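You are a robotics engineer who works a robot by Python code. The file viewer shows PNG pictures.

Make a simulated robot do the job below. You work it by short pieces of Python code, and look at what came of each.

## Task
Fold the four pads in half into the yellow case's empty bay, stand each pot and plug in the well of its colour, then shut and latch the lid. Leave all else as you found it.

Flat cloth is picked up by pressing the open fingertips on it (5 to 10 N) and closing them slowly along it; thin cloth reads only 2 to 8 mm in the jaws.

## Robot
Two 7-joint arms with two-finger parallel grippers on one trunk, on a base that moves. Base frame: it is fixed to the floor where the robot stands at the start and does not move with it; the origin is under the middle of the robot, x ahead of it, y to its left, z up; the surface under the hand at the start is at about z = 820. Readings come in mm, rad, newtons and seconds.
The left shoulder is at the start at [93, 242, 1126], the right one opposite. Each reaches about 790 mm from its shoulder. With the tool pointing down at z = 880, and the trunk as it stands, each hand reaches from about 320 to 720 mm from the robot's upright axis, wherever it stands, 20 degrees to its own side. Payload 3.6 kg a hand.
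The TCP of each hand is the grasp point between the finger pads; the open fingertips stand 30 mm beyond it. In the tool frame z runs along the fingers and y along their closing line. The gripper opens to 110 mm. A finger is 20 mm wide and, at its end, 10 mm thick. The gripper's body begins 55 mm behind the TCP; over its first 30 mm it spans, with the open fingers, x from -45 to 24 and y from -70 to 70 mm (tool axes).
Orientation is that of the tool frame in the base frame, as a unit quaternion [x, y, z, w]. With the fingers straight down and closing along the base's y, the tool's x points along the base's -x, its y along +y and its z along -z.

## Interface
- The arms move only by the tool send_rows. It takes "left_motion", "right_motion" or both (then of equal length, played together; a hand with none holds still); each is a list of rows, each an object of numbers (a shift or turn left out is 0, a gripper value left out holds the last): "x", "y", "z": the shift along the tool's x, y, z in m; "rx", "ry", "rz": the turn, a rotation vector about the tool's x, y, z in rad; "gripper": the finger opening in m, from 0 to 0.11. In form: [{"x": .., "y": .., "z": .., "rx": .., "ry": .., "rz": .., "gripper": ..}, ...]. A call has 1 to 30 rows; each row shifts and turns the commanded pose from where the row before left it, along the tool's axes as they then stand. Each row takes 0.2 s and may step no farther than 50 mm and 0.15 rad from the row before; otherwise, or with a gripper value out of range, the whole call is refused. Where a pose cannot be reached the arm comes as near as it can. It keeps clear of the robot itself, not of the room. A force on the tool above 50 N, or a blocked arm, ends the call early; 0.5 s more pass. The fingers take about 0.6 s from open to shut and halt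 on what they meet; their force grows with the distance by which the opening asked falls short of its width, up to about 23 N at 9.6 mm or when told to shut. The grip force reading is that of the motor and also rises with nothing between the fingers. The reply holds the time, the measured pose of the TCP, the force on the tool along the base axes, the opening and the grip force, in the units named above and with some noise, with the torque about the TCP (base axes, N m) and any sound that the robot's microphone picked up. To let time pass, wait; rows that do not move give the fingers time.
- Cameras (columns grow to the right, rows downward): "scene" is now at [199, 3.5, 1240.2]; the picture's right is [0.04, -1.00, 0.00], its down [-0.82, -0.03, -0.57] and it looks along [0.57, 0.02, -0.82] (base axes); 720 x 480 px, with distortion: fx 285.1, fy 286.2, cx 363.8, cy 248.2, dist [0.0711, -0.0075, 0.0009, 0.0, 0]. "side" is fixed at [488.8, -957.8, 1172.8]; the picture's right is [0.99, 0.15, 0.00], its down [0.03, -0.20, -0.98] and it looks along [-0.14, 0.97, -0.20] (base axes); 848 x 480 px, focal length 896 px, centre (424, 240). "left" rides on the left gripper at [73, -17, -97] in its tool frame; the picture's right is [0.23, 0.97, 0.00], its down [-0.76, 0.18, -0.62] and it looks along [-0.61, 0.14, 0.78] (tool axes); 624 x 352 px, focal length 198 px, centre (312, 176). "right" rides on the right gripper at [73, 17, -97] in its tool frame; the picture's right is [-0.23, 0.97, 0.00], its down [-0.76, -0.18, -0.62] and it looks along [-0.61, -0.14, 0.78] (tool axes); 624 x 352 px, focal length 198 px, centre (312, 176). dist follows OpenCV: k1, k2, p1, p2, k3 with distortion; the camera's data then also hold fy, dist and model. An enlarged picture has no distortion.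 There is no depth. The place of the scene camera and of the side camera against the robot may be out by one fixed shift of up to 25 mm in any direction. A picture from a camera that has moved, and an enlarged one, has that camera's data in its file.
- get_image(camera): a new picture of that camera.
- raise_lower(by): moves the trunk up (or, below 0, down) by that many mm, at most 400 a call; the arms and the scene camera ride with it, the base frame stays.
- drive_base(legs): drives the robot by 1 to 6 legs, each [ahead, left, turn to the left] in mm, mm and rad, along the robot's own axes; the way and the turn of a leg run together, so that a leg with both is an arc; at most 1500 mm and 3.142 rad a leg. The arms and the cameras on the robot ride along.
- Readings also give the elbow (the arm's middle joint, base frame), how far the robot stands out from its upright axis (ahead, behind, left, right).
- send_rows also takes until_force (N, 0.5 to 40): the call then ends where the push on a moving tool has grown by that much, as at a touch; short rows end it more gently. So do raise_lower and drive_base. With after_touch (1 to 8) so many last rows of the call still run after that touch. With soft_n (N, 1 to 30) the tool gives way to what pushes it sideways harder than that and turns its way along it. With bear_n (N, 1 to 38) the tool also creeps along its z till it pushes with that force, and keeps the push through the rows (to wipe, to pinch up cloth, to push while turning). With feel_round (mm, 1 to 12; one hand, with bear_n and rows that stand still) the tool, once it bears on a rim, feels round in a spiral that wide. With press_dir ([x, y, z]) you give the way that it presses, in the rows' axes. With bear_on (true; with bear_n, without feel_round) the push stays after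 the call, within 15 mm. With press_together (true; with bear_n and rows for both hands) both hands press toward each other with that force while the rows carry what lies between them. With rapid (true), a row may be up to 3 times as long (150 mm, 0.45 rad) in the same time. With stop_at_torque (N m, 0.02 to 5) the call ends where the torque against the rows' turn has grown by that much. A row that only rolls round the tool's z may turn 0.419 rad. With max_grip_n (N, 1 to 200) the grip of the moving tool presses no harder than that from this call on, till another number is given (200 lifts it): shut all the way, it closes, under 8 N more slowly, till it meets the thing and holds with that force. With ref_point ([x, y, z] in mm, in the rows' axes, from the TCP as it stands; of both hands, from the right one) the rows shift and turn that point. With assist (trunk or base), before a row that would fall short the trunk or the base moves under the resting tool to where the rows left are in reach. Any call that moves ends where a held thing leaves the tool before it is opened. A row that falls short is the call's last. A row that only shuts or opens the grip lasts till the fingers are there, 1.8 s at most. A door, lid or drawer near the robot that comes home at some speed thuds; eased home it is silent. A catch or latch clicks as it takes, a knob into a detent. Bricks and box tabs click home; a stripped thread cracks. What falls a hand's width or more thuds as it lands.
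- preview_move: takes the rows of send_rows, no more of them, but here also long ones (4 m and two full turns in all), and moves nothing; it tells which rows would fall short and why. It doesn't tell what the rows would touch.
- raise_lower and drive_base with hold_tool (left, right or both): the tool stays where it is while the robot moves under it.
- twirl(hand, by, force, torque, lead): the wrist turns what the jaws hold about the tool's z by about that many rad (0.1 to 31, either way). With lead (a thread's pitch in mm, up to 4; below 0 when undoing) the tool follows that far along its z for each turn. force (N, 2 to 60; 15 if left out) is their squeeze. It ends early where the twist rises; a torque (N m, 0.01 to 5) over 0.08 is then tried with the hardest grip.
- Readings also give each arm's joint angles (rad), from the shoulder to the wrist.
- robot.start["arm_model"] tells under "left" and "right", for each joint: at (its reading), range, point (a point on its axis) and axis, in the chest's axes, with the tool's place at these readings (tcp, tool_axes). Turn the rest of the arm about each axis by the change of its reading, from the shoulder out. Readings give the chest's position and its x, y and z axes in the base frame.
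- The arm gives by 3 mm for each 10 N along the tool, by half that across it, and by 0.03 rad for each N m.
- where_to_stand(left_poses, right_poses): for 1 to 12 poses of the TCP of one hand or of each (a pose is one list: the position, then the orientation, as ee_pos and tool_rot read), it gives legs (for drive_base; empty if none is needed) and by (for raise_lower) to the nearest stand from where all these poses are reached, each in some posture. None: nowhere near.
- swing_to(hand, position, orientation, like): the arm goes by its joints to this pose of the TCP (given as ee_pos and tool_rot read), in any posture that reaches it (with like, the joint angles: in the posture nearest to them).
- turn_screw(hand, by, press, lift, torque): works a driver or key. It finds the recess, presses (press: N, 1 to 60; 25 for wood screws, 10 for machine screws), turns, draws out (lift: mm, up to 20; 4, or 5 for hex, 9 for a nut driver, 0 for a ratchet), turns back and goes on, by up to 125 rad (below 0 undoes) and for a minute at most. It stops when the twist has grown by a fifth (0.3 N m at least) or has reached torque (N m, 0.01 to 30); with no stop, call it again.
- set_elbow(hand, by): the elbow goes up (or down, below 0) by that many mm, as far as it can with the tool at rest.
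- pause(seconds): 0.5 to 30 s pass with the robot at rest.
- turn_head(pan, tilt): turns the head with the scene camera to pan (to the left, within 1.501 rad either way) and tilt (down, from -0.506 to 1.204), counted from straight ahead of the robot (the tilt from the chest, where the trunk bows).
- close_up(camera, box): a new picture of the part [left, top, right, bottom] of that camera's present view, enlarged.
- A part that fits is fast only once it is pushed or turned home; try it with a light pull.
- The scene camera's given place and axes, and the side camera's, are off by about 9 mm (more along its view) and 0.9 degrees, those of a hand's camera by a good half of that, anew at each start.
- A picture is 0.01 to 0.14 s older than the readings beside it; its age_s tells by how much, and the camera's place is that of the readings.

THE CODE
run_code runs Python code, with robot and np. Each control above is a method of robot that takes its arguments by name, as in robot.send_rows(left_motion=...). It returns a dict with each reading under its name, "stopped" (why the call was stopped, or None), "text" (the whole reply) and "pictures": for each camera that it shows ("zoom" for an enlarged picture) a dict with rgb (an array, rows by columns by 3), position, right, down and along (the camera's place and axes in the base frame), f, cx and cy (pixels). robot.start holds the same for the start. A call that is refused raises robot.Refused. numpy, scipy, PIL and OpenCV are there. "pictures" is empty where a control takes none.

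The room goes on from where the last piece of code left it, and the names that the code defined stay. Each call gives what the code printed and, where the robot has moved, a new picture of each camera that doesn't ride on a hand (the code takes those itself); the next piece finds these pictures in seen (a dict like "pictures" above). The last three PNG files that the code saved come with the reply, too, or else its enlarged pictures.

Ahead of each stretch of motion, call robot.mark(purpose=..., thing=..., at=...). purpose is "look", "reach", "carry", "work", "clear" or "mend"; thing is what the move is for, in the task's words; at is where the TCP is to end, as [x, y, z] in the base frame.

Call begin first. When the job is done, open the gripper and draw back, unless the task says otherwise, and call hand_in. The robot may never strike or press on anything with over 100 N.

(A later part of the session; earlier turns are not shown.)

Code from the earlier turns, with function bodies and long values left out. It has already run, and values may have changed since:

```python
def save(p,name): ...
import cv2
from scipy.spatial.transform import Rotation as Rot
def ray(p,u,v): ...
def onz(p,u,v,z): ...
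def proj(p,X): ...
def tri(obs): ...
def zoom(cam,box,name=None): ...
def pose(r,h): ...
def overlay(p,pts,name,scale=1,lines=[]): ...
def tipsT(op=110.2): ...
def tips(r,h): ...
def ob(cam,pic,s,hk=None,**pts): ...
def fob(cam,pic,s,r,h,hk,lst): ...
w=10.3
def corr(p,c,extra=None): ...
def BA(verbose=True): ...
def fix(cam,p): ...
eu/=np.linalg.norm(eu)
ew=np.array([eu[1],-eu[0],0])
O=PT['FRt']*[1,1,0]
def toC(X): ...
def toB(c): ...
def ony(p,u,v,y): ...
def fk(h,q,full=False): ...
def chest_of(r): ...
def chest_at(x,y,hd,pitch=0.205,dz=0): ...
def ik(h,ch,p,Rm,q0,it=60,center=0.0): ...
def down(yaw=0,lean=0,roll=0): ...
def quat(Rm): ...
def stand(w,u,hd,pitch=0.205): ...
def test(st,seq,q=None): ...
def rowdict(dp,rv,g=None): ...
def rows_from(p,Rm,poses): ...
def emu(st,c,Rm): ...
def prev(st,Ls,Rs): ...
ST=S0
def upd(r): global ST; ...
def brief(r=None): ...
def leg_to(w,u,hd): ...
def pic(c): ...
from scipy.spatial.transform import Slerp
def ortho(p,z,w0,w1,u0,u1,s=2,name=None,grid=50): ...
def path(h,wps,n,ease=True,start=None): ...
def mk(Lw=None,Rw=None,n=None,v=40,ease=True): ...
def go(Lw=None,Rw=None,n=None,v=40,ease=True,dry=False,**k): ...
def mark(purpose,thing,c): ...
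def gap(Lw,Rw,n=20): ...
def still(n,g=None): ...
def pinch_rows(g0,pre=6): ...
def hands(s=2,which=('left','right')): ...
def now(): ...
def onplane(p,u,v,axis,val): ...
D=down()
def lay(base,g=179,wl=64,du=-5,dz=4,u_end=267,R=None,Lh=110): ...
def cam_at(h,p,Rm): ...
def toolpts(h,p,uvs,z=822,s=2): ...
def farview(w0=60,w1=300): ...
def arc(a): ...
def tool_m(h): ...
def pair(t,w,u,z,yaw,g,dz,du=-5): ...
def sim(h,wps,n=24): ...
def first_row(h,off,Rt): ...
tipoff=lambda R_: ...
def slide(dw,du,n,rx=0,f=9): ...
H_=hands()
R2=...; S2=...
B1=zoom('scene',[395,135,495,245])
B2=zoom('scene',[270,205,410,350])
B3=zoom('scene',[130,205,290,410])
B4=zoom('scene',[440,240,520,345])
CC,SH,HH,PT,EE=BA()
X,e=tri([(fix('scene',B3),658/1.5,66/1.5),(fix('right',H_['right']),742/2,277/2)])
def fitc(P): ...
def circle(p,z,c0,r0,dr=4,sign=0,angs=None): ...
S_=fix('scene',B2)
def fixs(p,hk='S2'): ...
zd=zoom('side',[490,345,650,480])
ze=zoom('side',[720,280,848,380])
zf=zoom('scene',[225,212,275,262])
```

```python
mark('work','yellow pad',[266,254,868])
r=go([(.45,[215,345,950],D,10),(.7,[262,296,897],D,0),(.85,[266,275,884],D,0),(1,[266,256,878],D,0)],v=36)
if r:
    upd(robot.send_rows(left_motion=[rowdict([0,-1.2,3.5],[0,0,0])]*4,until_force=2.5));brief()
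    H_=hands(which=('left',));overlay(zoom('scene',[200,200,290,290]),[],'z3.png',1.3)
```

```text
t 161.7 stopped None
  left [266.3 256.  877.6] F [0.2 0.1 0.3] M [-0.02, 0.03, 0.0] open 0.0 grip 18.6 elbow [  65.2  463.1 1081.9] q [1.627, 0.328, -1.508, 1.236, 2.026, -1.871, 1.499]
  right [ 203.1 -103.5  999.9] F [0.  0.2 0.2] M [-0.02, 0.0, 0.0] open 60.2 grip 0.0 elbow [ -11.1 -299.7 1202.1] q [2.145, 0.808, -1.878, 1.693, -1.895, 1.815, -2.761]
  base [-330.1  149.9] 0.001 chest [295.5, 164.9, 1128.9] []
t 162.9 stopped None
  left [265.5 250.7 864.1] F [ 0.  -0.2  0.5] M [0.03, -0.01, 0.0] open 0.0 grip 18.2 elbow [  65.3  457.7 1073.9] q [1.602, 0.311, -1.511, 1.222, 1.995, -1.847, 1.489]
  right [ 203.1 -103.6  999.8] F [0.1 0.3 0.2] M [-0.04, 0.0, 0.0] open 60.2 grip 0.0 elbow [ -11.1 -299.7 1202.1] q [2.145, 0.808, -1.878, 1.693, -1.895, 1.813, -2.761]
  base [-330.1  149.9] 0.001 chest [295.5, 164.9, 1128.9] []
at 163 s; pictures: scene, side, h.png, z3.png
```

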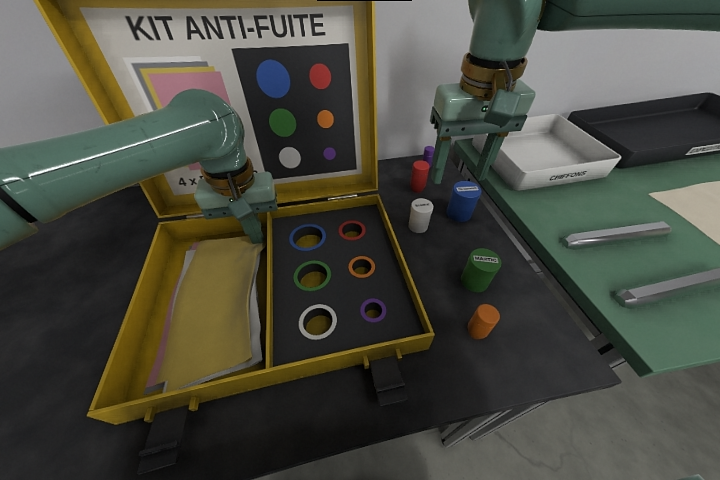

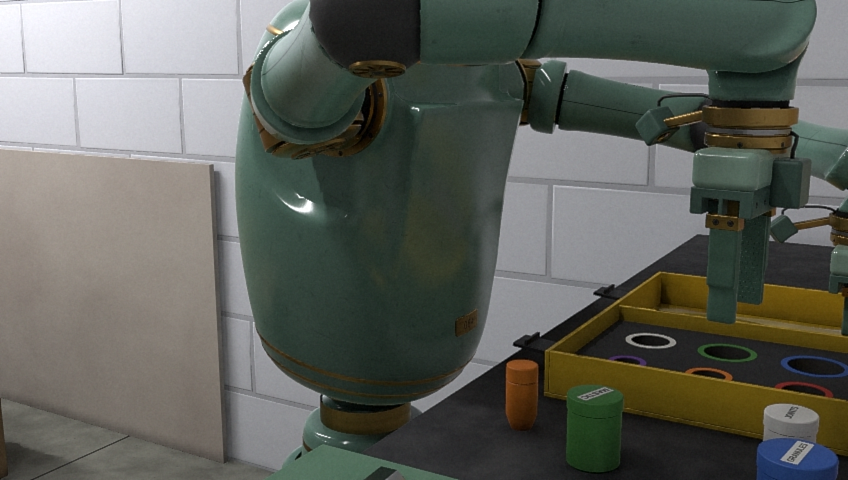

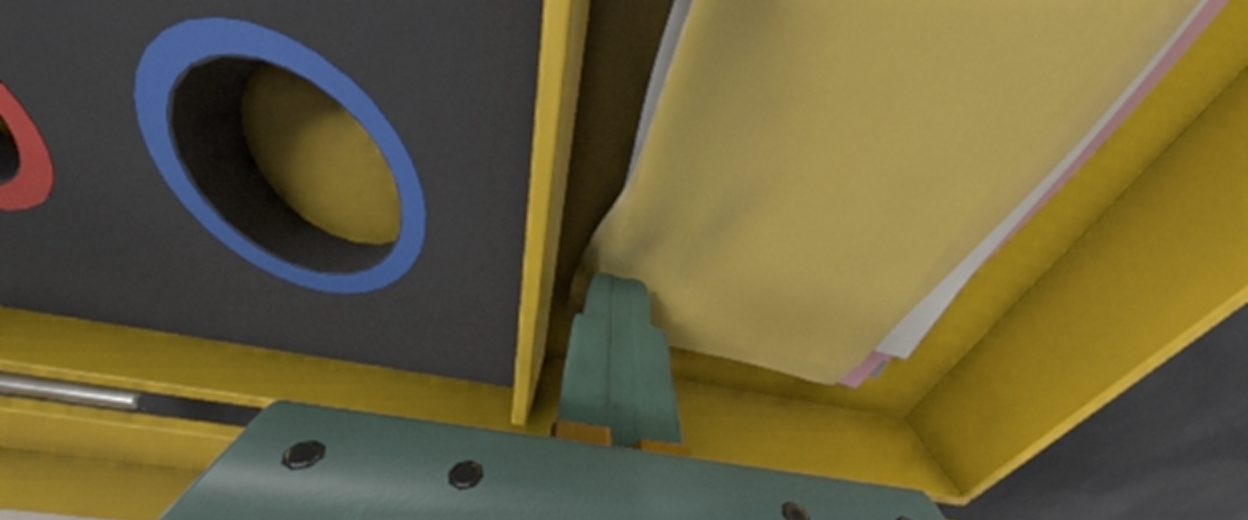

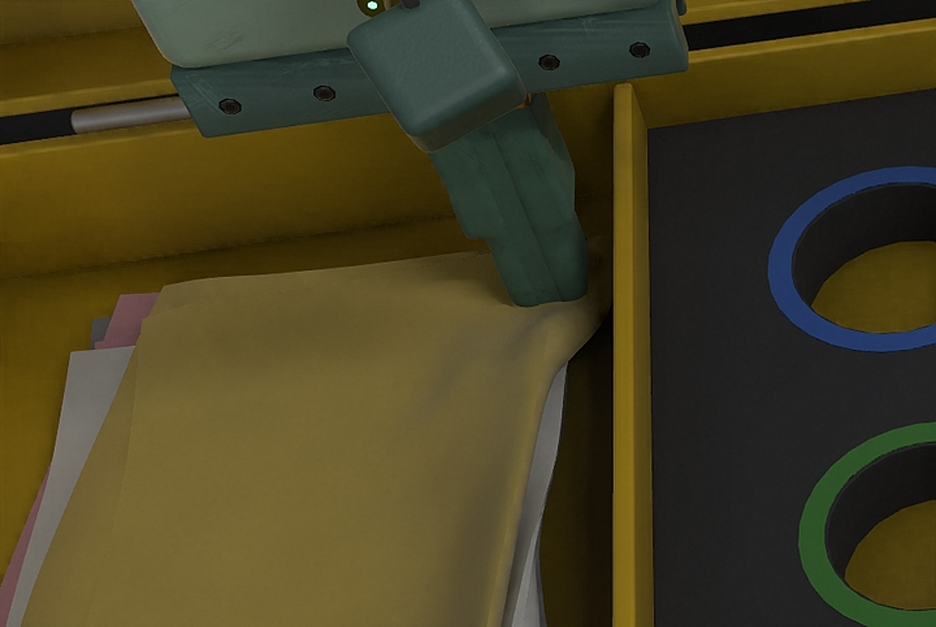

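```python
TOP={k:toC(PT['T'+k]) for k in('blue','white','red','purple','green','orange')}
for k,c in dict(blue=(265,-171.9),white=(247.2,-73.2),red=(373.7,-116.6),purple=(436.8,-160.5),green=(97,-123.5),orange=(9.9,-81)).items(): TOP[k][:2]=c
DIA=dict(blue=54,white=42,red=36,purple=24,green=48,orange=30)
WELL=dict(blue=(238.5,152.7),green=(148.8,153),white=(64,153.4),red=(238.5,68),orange=(148.8,68.3),purple=(64,68.8))
RO=np.array([-.9,2.3,-1.5])   # true minus told, right hand
mark('reach','white pot',TOP['white']-RO+[0,0,10])
r=go([(.25,[262,253,915],D,0),(.55,[215,380,975],D,30),(1,[130,520,1000],D,60)],[(.6,TOP['white']-RO+[-10,-5,75],D),(1,TOP['white']-RO+[0,0,48],D)],v=40)
zr=zoom('right',[240,60,400,210]);overlay(zr,[],'z1.png',1.8)
overlay(zoom('scene',[130,205,290,410]),[],'z2.png',1.3);overlay(zoom('side',[720,280,848,480]),[],'z3.png',1.3);
```

```text
t 167.2 stopped None
  left [129.6 520.9 997.8] F [ 0.4 -0.4 -0.1] M [0.04, 0.04, -0.01] open 59.8 grip 0.1 elbow [-111.2  676.5 1137.1] q [1.84, 1.25, -1.442, 1.916, 2.402, -2.147, 1.417]
  right [248.1 -74.8 930.3] F [-0.2  0.3  0.2] M [-0.03, -0.03, 0.0] open 60.2 grip 0.0 elbow [  28.1 -258.1 1167.2] q [1.967, 0.644, -1.883, 1.48, -1.902, 1.663, -2.841]
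  base [-330.1  149.9] 0.001 chest [295.2, 165.3, 1129.2] []
at 167 s; pictures: scene, side, z1.png, z2.png, z3.png
```

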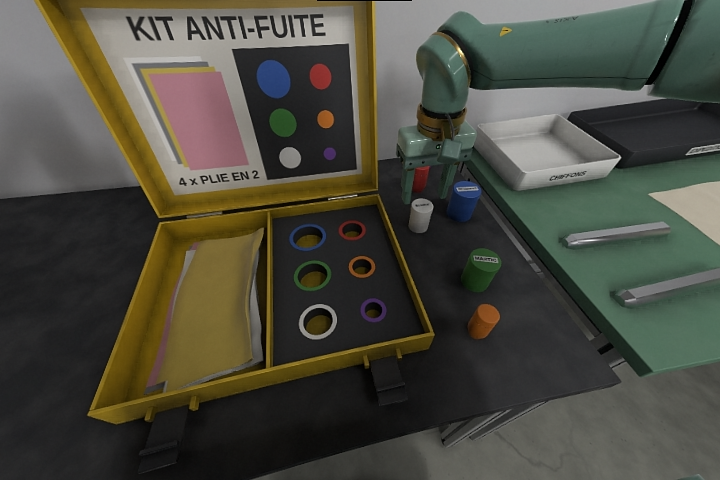

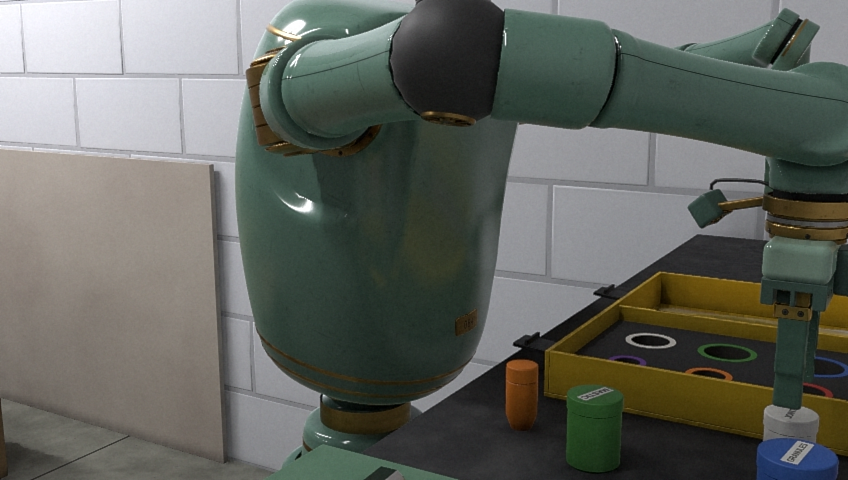

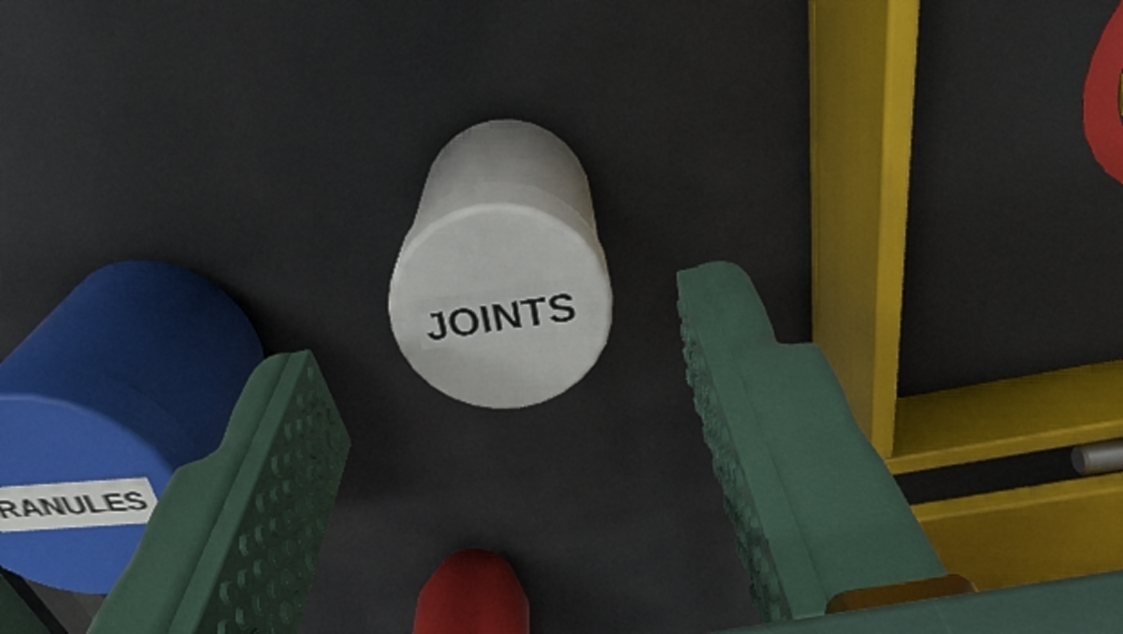

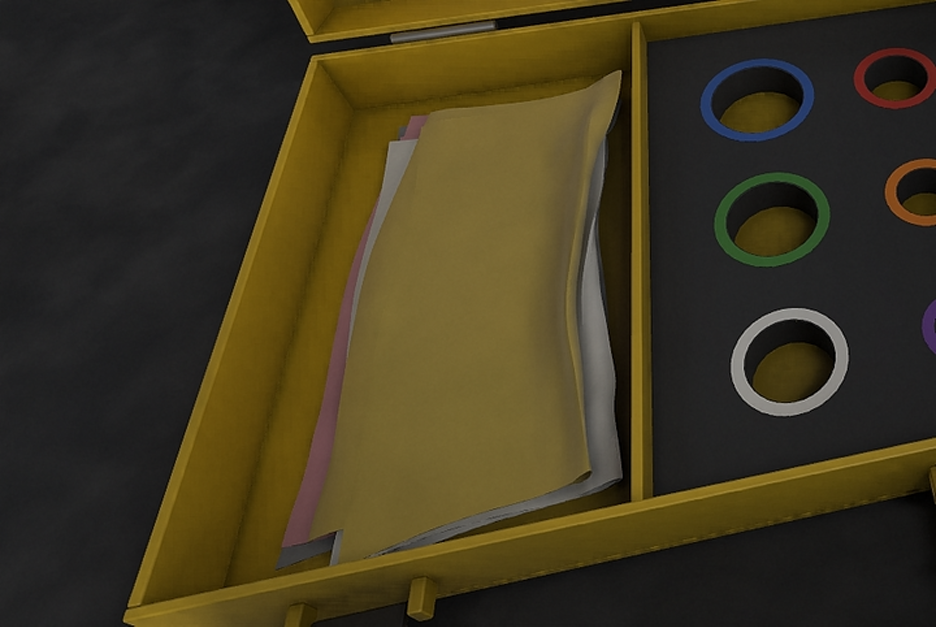

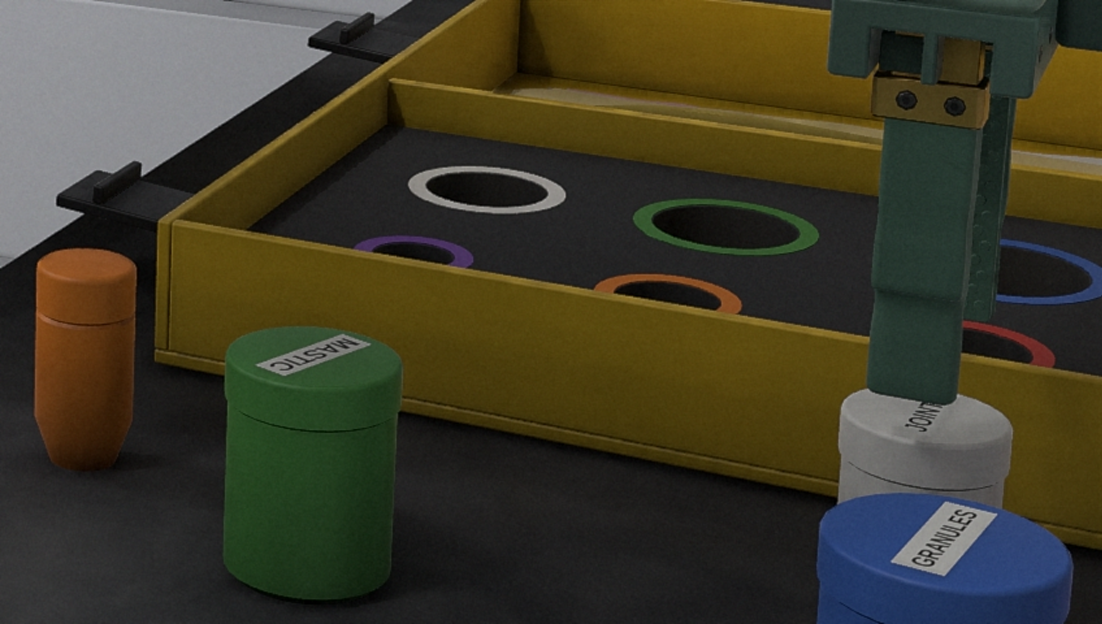

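```python
def zoom_at(cam,X,half,name=None,scale=1.5):
    p0=pic(cam);u,v=proj(fix(cam,p0),X);H,W=p0['rgb'].shape[:2]
    box=[int(max(0,u-half*W/H)),int(max(0,v-half)),int(min(W,u+half*W/H)),int(min(H,v+half))]
    z=zoom(cam,box)
    if name: overlay(z,[],name,scale)
    return z
def ring(c,r,z): return [toB([c[0]+r*np.cos(a),c[1]+r*np.sin(a),z]) for a in np.linspace(0,2*np.pi,60)]
def see_top(k,show='z1.png'):
    c=TOP[k]-RO;z=fix('right',zoom_at('right',toB(c),55))
    out=circle(z,c[2]-.7,c,DIA[k]/2,5,0,np.arange(-115,115,3))
    overlay(z,[],show,1.5,[ring(out[0],out[1]/2,c[2]-.7)]);return out
print(see_top('white'),toC(ST['right_ee_pos']),Rot.from_matrix(D.T@pose(ST,'right')[1]).as_rotvec()*1000)
zd=zoom('side',[720,280,848,480]);Sd_=fix('side',zd)
print('side: fingers',[onplane(Sd_,u/1.3,v/1.3,1,uu) for (u,v),uu in[((868,393),-73-39),((958,401),-73-39),((995,320),-73+30)]],'pot',[onplane(Sd_,u/1.3,v/1.3,1,-73) for u,v in[(839,420),(1013,435)]])
```

```text
(array([248.2, -76.1]), np.float64(41.8), 0.1, 73) [248.1 -74.8 930.3] [ 1.2 -4.3  3.4]
side: fingers [array([ 237.2, -112. ,  898. ]), array([ 258.1, -112. ,  900.1]), array([258.1, -43. , 899.2])] pot [array([225.2, -73. , 874.5]), array([267.7, -73. , 879.2])]
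at 167 s; pictures: z1.png
```

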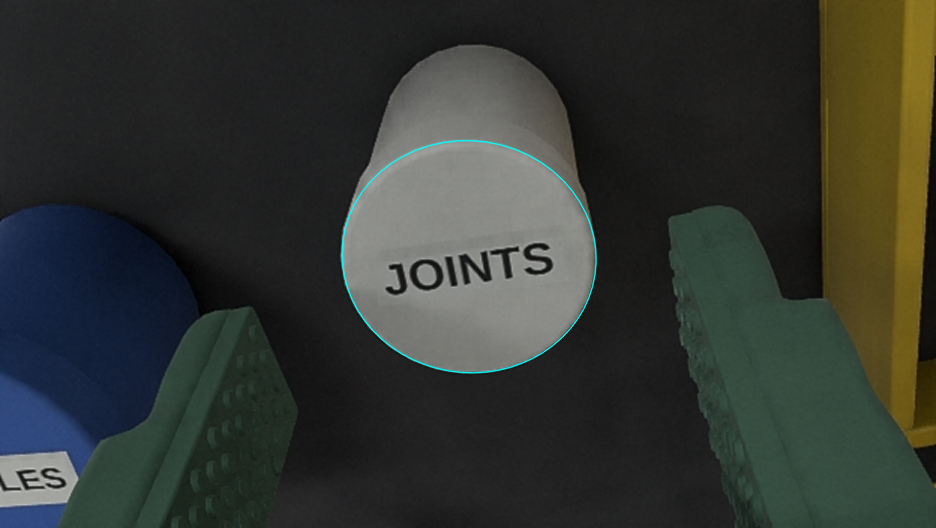

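```python
G={}
def grasp(k,c,R_=None,n=5):
    R_=D if R_ is None else R_
    mark('reach',k+(' pot' if k in('white','blue','green') else ' plug'),c)
    kw=mk(None,[(1,c,R_)],n=n);kw['right_motion']+=[rowdict([0,0,0],[0,0,0],0)]
    t=robot.preview_move(**kw)['text']
    if 'every row' not in t: print(t);return False
    upd(robot.send_rows(**kw));brief();G[k]=toC(ST['right_ee_pos']);return abs(ST['right_opening']-DIA[k])<5
def carry(k,tgt,R0=None,R1=None,up=78,v=40):
    R0=D if R0 is None else R0;R1=R0 if R1 is None else R1
    g=G[k];t=np.array([tgt[0],tgt[1],g[2]]);L_=np.linalg.norm(t-g)
    tot=up+L_+up-38;a1=(up*.75)/tot;a3=1-(up-38)*1.3/tot
    mark('carry',k+(' pot' if k in('white','blue','green') else ' plug'),t+[0,0,5])
    return go(None,[(a1,g+(t-g)*.03+[0,0,up-14],R0),((a1+a3)/2,(g+t)/2+[0,0,up+8],Slerp([0,1],Rot.from_matrix([R0,R1]))(.5).as_matrix()),(a3,t+(g-t)*.03+[0,0,up-8],R1),(1,t+[0,0,38],R1)],v=v)
def look_well(k):
    W_=toB([*WELL[k],862])
    a_=zoom_at('right',W_,55);b_=zoom_at('scene',W_,28);c_=zoom_at('side',W_,40)
    overlay(a_,[],'z1.png',1.5);overlay(b_,[],'z2.png',1.4);overlay(c_,[],'z3.png',1.2);return fix('right',a_),fixs(b_),fix('side',c_)
if grasp('white',[247.6,-76.1,891.5]):
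    r=carry('white',np.array(WELL['white'])-RO[:2]);V=look_well('white')
```

```text
t 169.1 stopped None
  left [129.5 520.7 998.2] F [ 0.2 -0.4  0. ] M [0.05, 0.02, -0.01] open 59.8 grip 0.1 elbow [-111.2  676.5 1137.1] q [1.841, 1.25, -1.443, 1.916, 2.405, -2.15, 1.421]
  right [247.3 -76.3 891.4] F [-0.6 -0.7  2. ] M [-0.11, 0.01, 0.01] open 40.5 grip 23.1 elbow [  31.4 -257.7 1147. ] q [1.892, 0.641, -1.892, 1.471, -1.923, 1.59, -2.815]
  base [-330.1  149.9] 0.001 chest [295.1, 165.1, 1129.3] []
t 172.6 stopped None
  left [129.5 520.9 998.1] F [ 0.5 -0.3  0. ] M [0.03, 0.06, -0.01] open 59.8 grip 0.0 elbow [-111.2  676.5 1137.1] q [1.841, 1.25, -1.443, 1.916, 2.405, -2.15, 1.421]
  right [ 65.  151.6 930.6] F [-0.3  0.4 -0.2] M [-0.04, -0.05, 0.0] open 40.5 grip 22.7 elbow [  72.5 -134.4 1167.9] q [1.93, 0.225, -1.735, 1.939, -1.974, 1.67, -1.95]
  base [-330.1  149.9] 0.001 chest [295.3, 165.2, 1129.2] []
at 173 s; pictures: scene, side, z1.png, z2.png, z3.png
```

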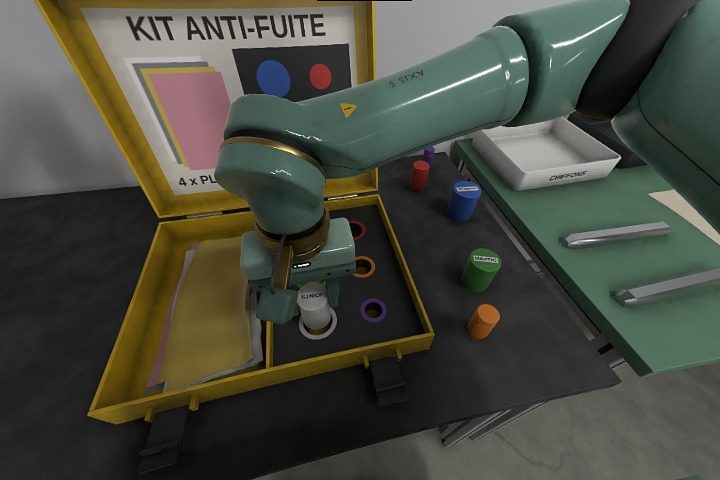

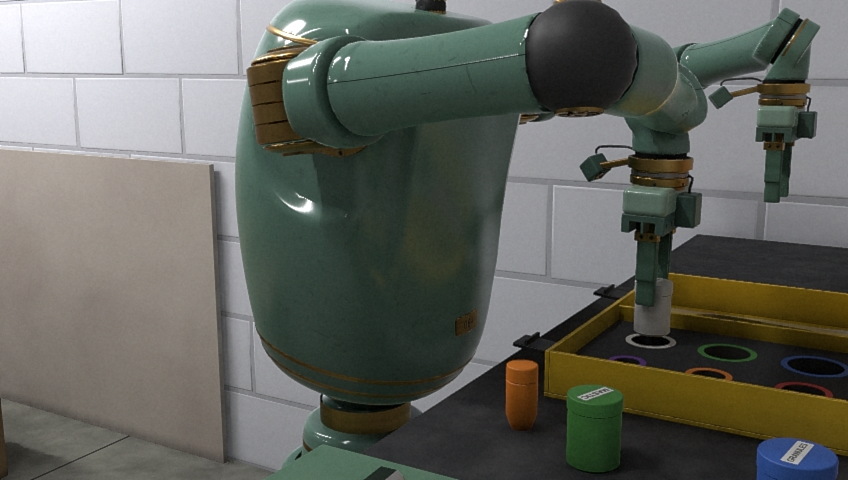

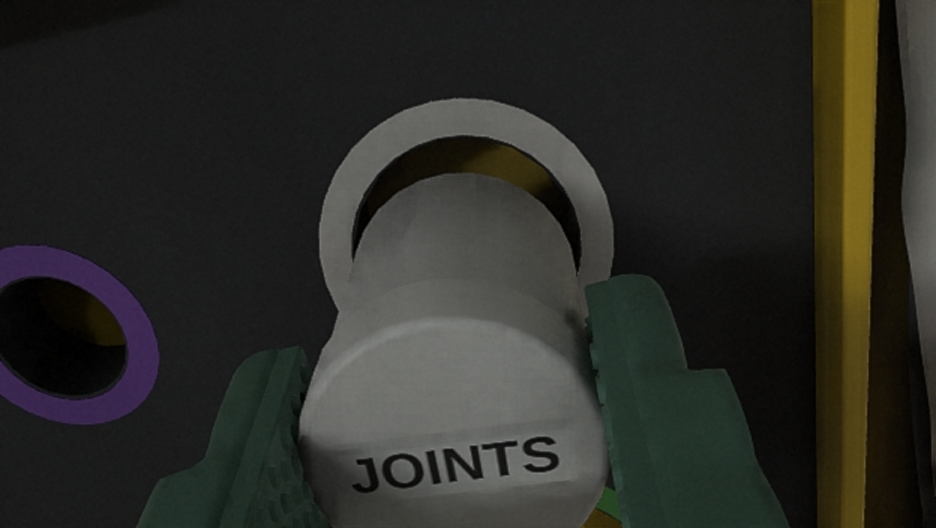

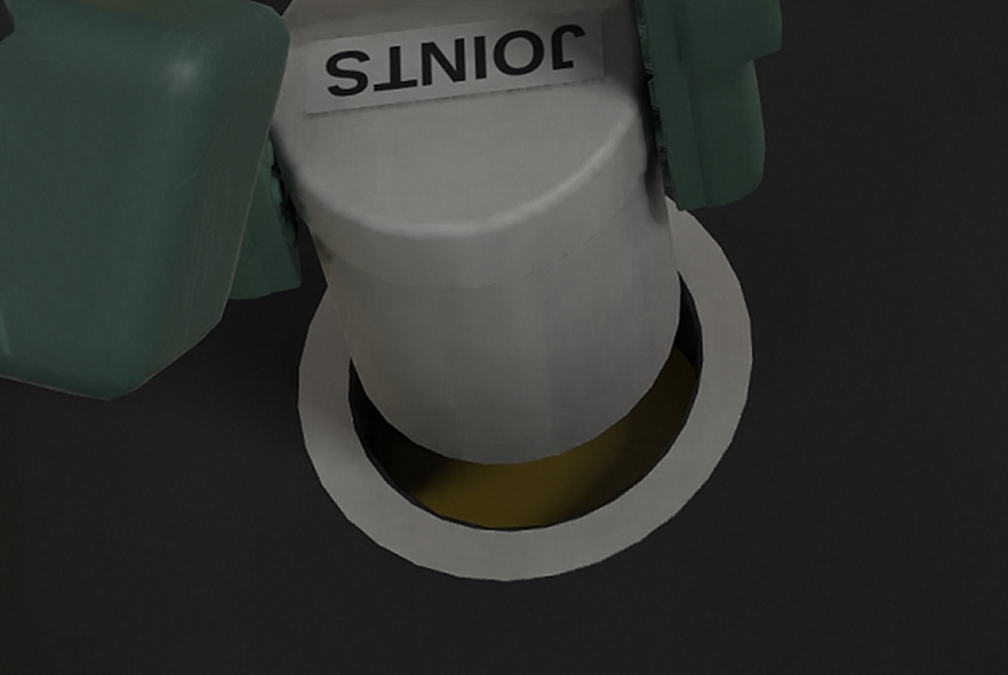

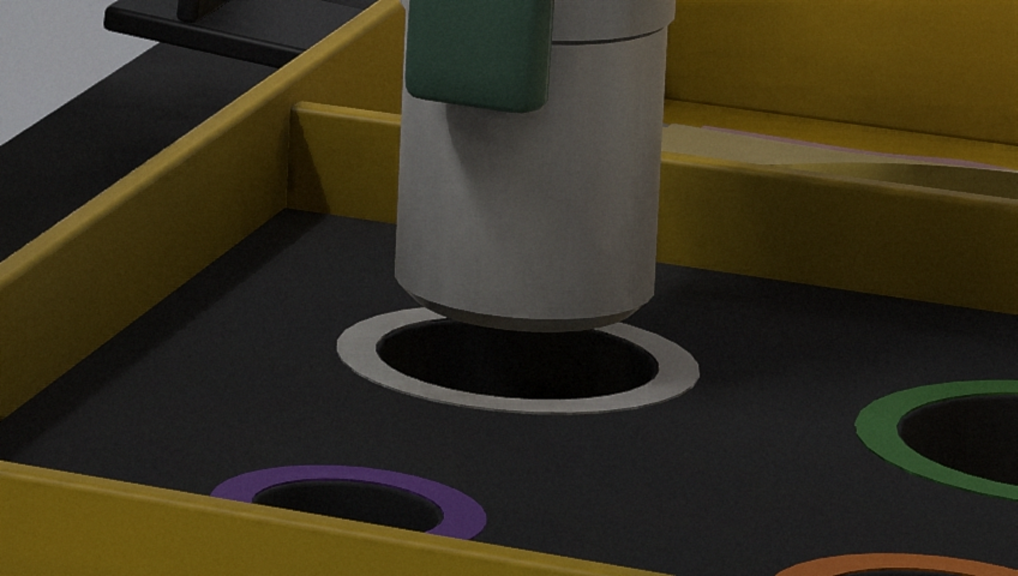

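```python
def insert(k,dw=0,du=0):
    p,Rm=pose(ST,'right');c=toC(p);zt=G[k][2]+2
    mark('carry',k+(' pot' if k in('white','blue','green') else ' plug'),[c[0]+dw,c[1]+du,zt+3])
    zs=[c[2]-4]+list(np.linspace(c[2]-4,zt+5,6)[1:])+[zt+2.5,zt]
    rows=rows_from(p,Rm,[(toB([c[0]+dw,c[1]+du,z]),Rm) for z in zs])
    upd(robot.send_rows(right_motion=rows,until_force=5));brief()
    d=toC(ST['right_ee_pos'])[2]-G[k][2];print('height over pick',round(d,1));return d
d=insert('white',-.8,0);V=look_well('white')
```

```text
t 174.9 stopped stopped in row 8 (right hand): the force on the tool changed by as much as was asked; the commanded pose now lies on the row's line, as far along as the tool got
  left [129.5 521.  998. ] F [0.1 0.1 0.2] M [-0.02, 0.0, -0.01] open 59.8 grip 0.1 elbow [-111.2  676.5 1137.1] q [1.845, 1.25, -1.443, 1.916, 2.409, -2.152, 1.422]
  right [ 64.7 151.3 897.9] F [0.1 0.6 1.8] M [-0.03, -0.06, -0.01] open 40.5 grip 22.5 elbow [  76.1 -133.2 1145. ] q [1.862, 0.218, -1.773, 1.934, -2.04, 1.635, -1.923]
  base [-330.1  149.9] 0.001 chest [295.5, 165.1, 1128.4] []
height over pick 6.5
at 175 s; pictures: scene, side, z1.png, z2.png, z3.png
```

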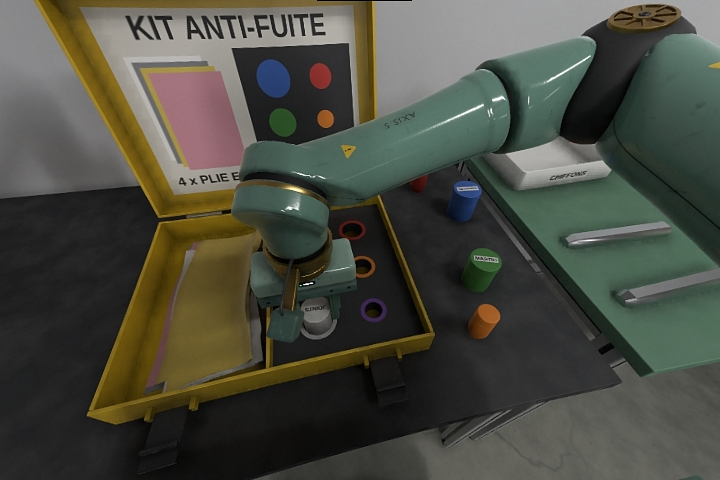

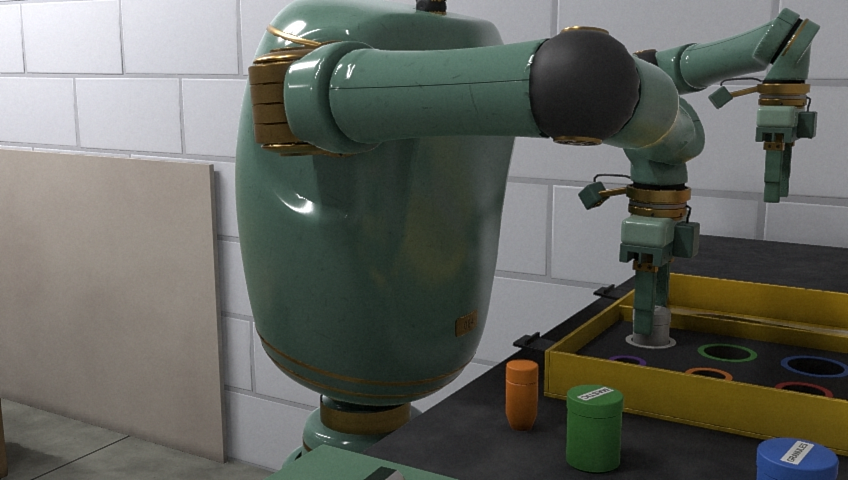

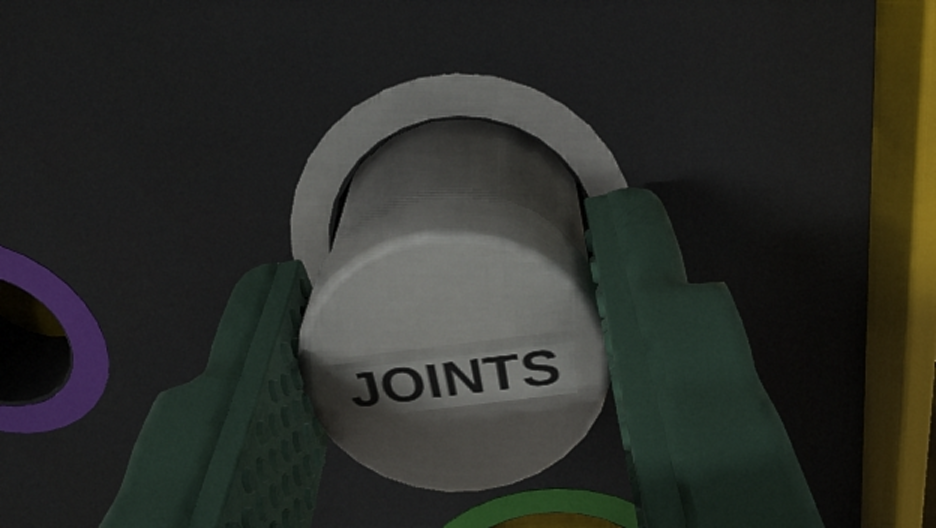

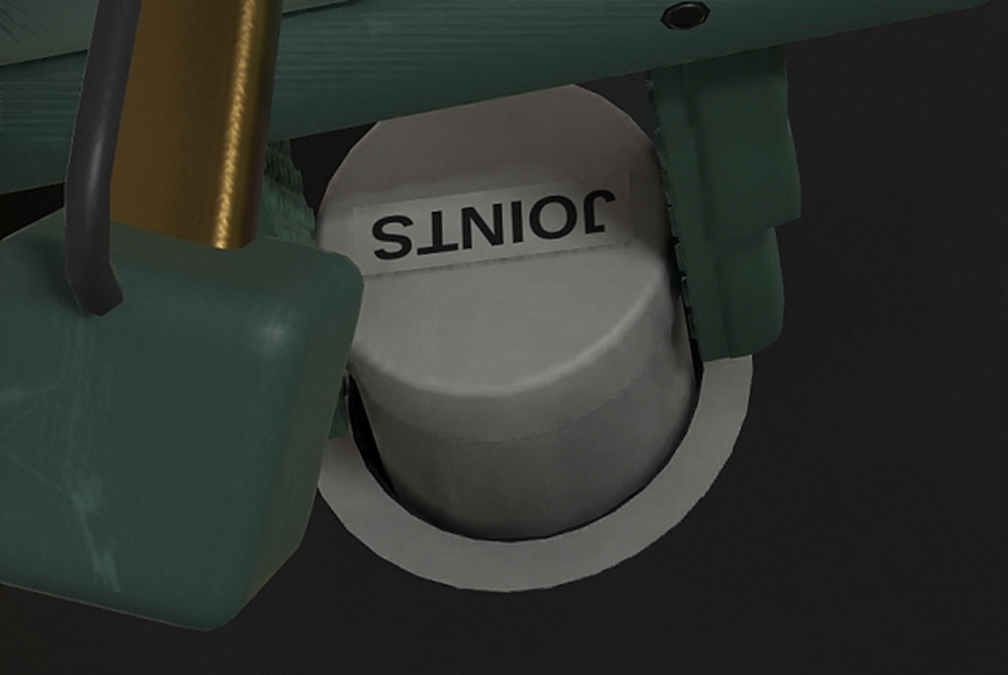

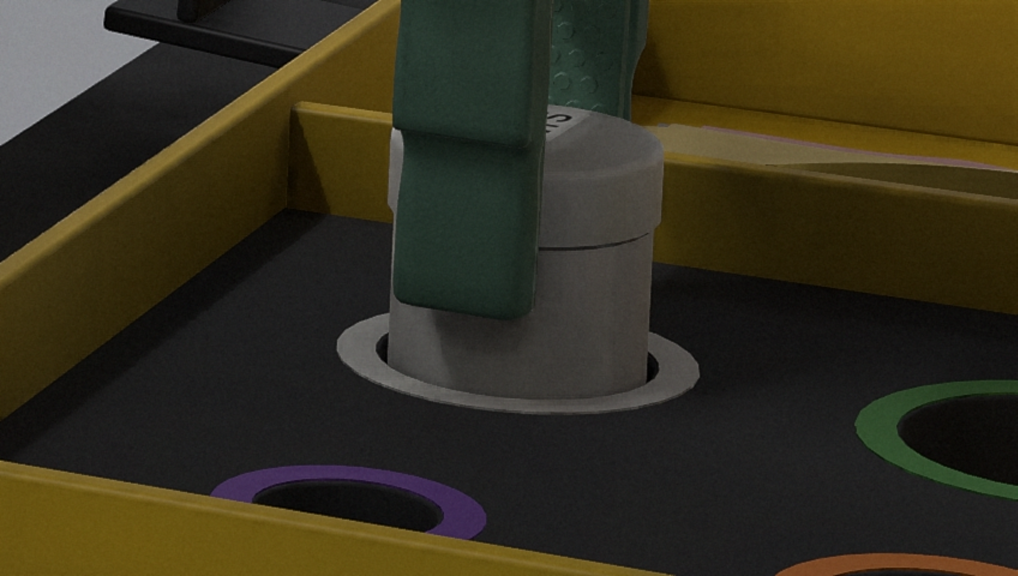

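```python
def release_to(k,k2,hover,R2_,op,v=42,up=50):
    c=toC(ST['right_ee_pos']);Rm=pose(ST,'right')[1];hover=np.array(hover,float)
    mark('clear',k+(' pot' if k in('white','blue','green') else ' plug'),c+[0,0,up])
    L_=np.linalg.norm(hover-c);a1=(up+10)/(up+10+L_+15)
    mid=(c+hover)/2;mid[2]=max(c[2]+up+18,hover[2]+25)
    Rmid=Slerp([0,1],Rot.from_matrix([Rm,R2_]))(.55).as_matrix()
    kw=mk(None,[(a1,c+(hover-c)*[.02,.02,0]+[0,0,up],Rm,DIA[k]+16),((1+a1)/2,mid,Rmid,op),(1,hover,R2_,op)],v=v)
    for r_ in kw['right_motion']:
        if r_['gripper']<(DIA[k]+16)/1000 and op>=DIA[k]+16: r_['gripper']=(DIA[k]+16)/1000
    n1=int(np.ceil(len(kw['right_motion'])*(a1+.12)))
    for r_ in kw['right_motion'][:n1]: r_['gripper']=(DIA[k]+16)/1000
    t=robot.preview_move(**kw)['text']
    if 'every row' not in t: print(t);return None
    upd(robot.send_rows(right_motion=still(1,DIA[k]+16)))
    mark('reach',k2+(' pot' if k2 in('white','blue','green') else ' plug'),hover)
    r=upd(robot.send_rows(**kw));brief();return r
r=release_to('white','blue',TOP['blue']-RO+[0,-.5,48],D,74)
tb=see_top('blue');print(tb,Rot.from_matrix(D.T@pose(ST,'right')[1]).as_rotvec()*1000)
```

```text
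right hand would fall short: row 15, 16 (row 15: joint 7 at its end (1 is at the shoulder); short by 8.0 mm and 0.0 rad; another posture of the arm reaches the last pose; with assist the robot looks for a place from which the rows are in reach)
(array([ 265.9, -173.2]), np.float64(55.0), 0.24, 30) [-2.8  6.7  3.4]
at 175 s; pictures: scene, side, z1.png
```

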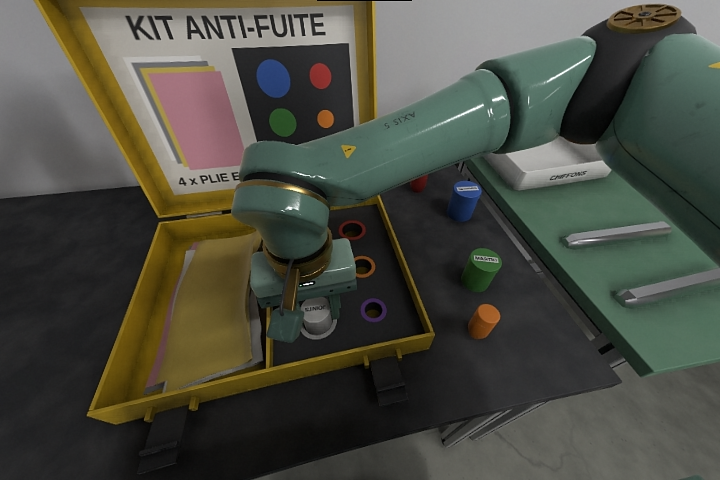

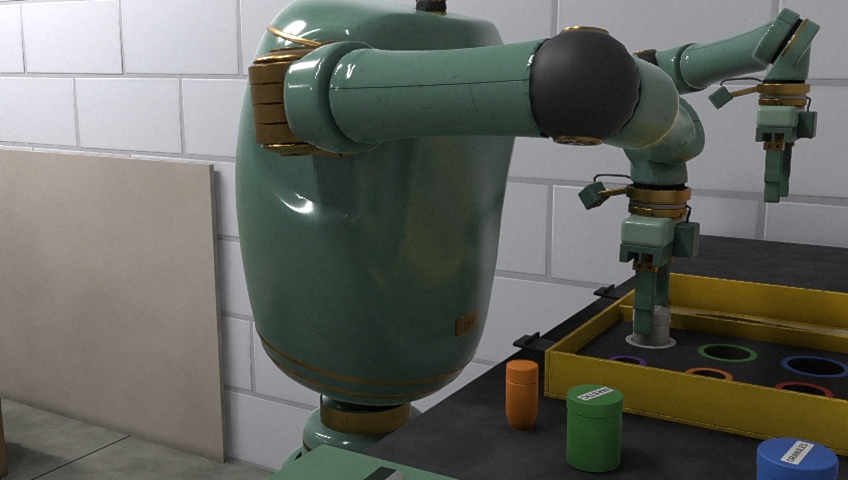

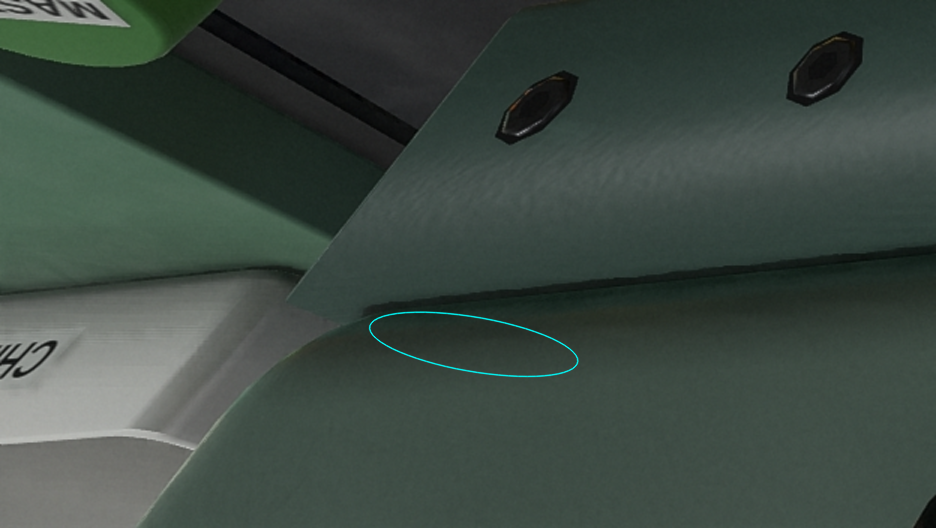

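```python
Db=down(-.3)
r=release_to('white','blue',TOP['blue']-RO+[0,-.5,48],Db,74)
if r:
    tb=see_top('blue');print(tb,Rot.from_matrix(Db.T@pose(ST,'right')[1]).as_rotvec()*1000)
```

```text
t 179.4 stopped None
  left [129.5 520.9 998.2] F [ 0.1 -0.1  0.1] M [0.01, 0.01, -0.01] open 59.8 grip 0.1 elbow [-111.2  676.5 1137.1] q [1.845, 1.25, -1.443, 1.916, 2.409, -2.152, 1.422]
  right [ 265.9 -175.3  937.7] F [-0.1  0.   0.1] M [0.0, -0.02, -0.01] open 74.1 grip 0.1 elbow [   3.3 -292.8 1168. ] q [2.0, 0.777, -1.932, 1.339, -1.876, 1.691, -2.845]
  base [-330.1  149.9] 0.001 chest [295.5, 164.9, 1128.4] []
(array([ 265.8, -174.9]), np.float64(53.7), 0.11, 69) [-3.8  1.3 -8.7]
at 179 s; pictures: scene, side, z1.png
```

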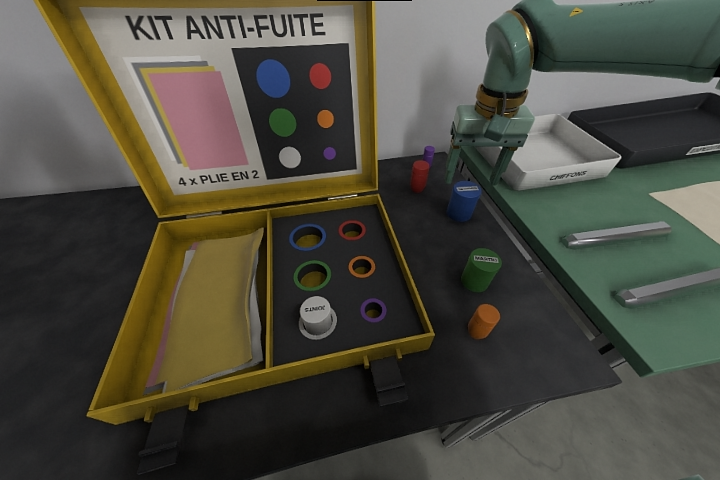

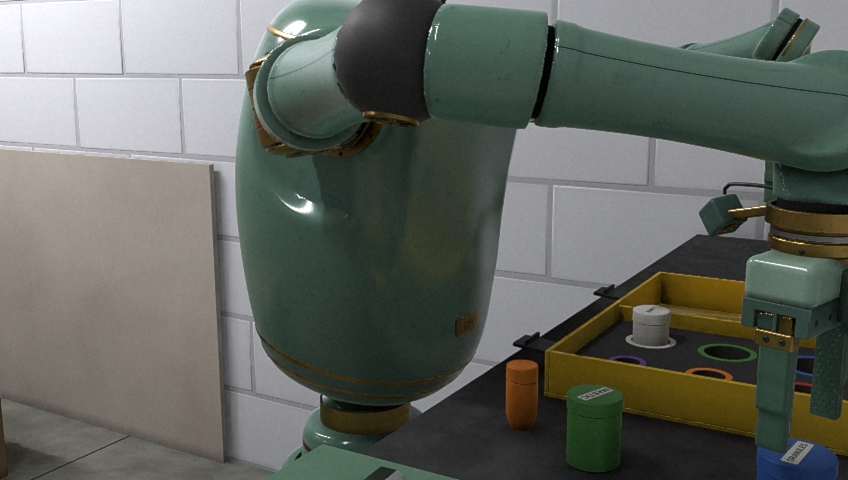

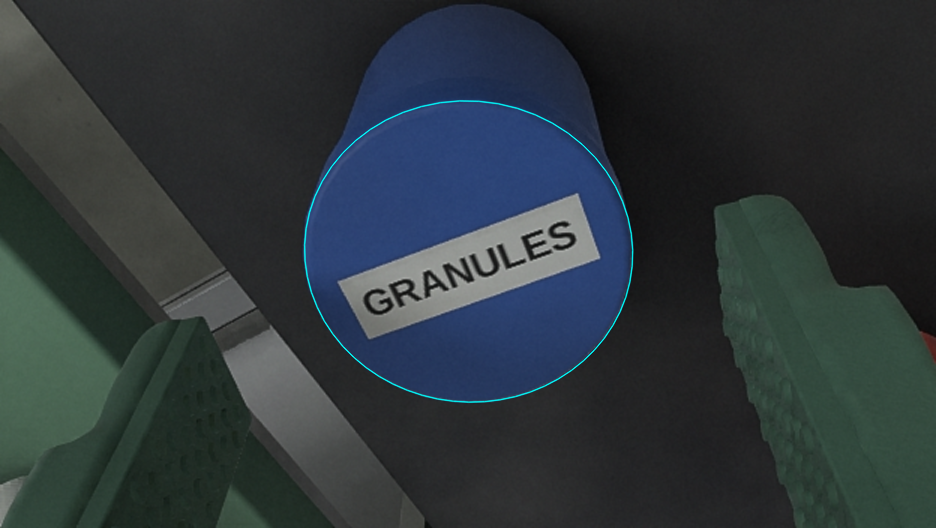

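```python
if grasp('blue',[265.3,-174.9,TOP['blue'][2]+11.2],Db):
    r=carry('blue',np.array(WELL['blue'])-RO[:2]+[-.3,.6],Db,D);V=look_well('blue')
```

```text
t 181.6 stopped None
  left [129.4 520.9 998.1] F [ 0.  -0.2  0. ] M [0.02, 0.0, -0.01] open 59.8 grip 0.1 elbow [-111.2  676.5 1137.1] q [1.843, 1.25, -1.443, 1.916, 2.409, -2.152, 1.422]
  right [ 265.7 -173.9  900.1] F [-1.2  0.6  1.9] M [-0.03, -0.04, 0.0] open 52.4 grip 23.1 elbow [   7.3 -291.1 1150.1] q [1.922, 0.771, -1.927, 1.335, -1.89, 1.613, -2.789]
  base [-330.1  149.9] 0.001 chest [295.4, 165.1, 1128.4] []
t 185.2 stopped None
  left [129.7 521.2 998. ] F [ 0.1 -0.2 -0.3] M [0.02, 0.0, -0.01] open 59.8 grip 0.0 elbow [-111.2  676.5 1137.1] q [1.845, 1.25, -1.443, 1.916, 2.409, -2.152, 1.422]
  right [240.2 151.6 937.3] F [ 0.   0.4 -0.4] M [-0.05, -0.01, 0.0] open 52.4 grip 23.0 elbow [  76.2  -84.5 1166.1] q [1.932, 0.063, -1.822, 1.164, -1.85, 1.696, -2.588]
  base [-330.1  149.9] 0.001 chest [295.9, 165.1, 1128.4] []
at 185 s; pictures: scene, side, z1.png, z2.png, z3.png
```

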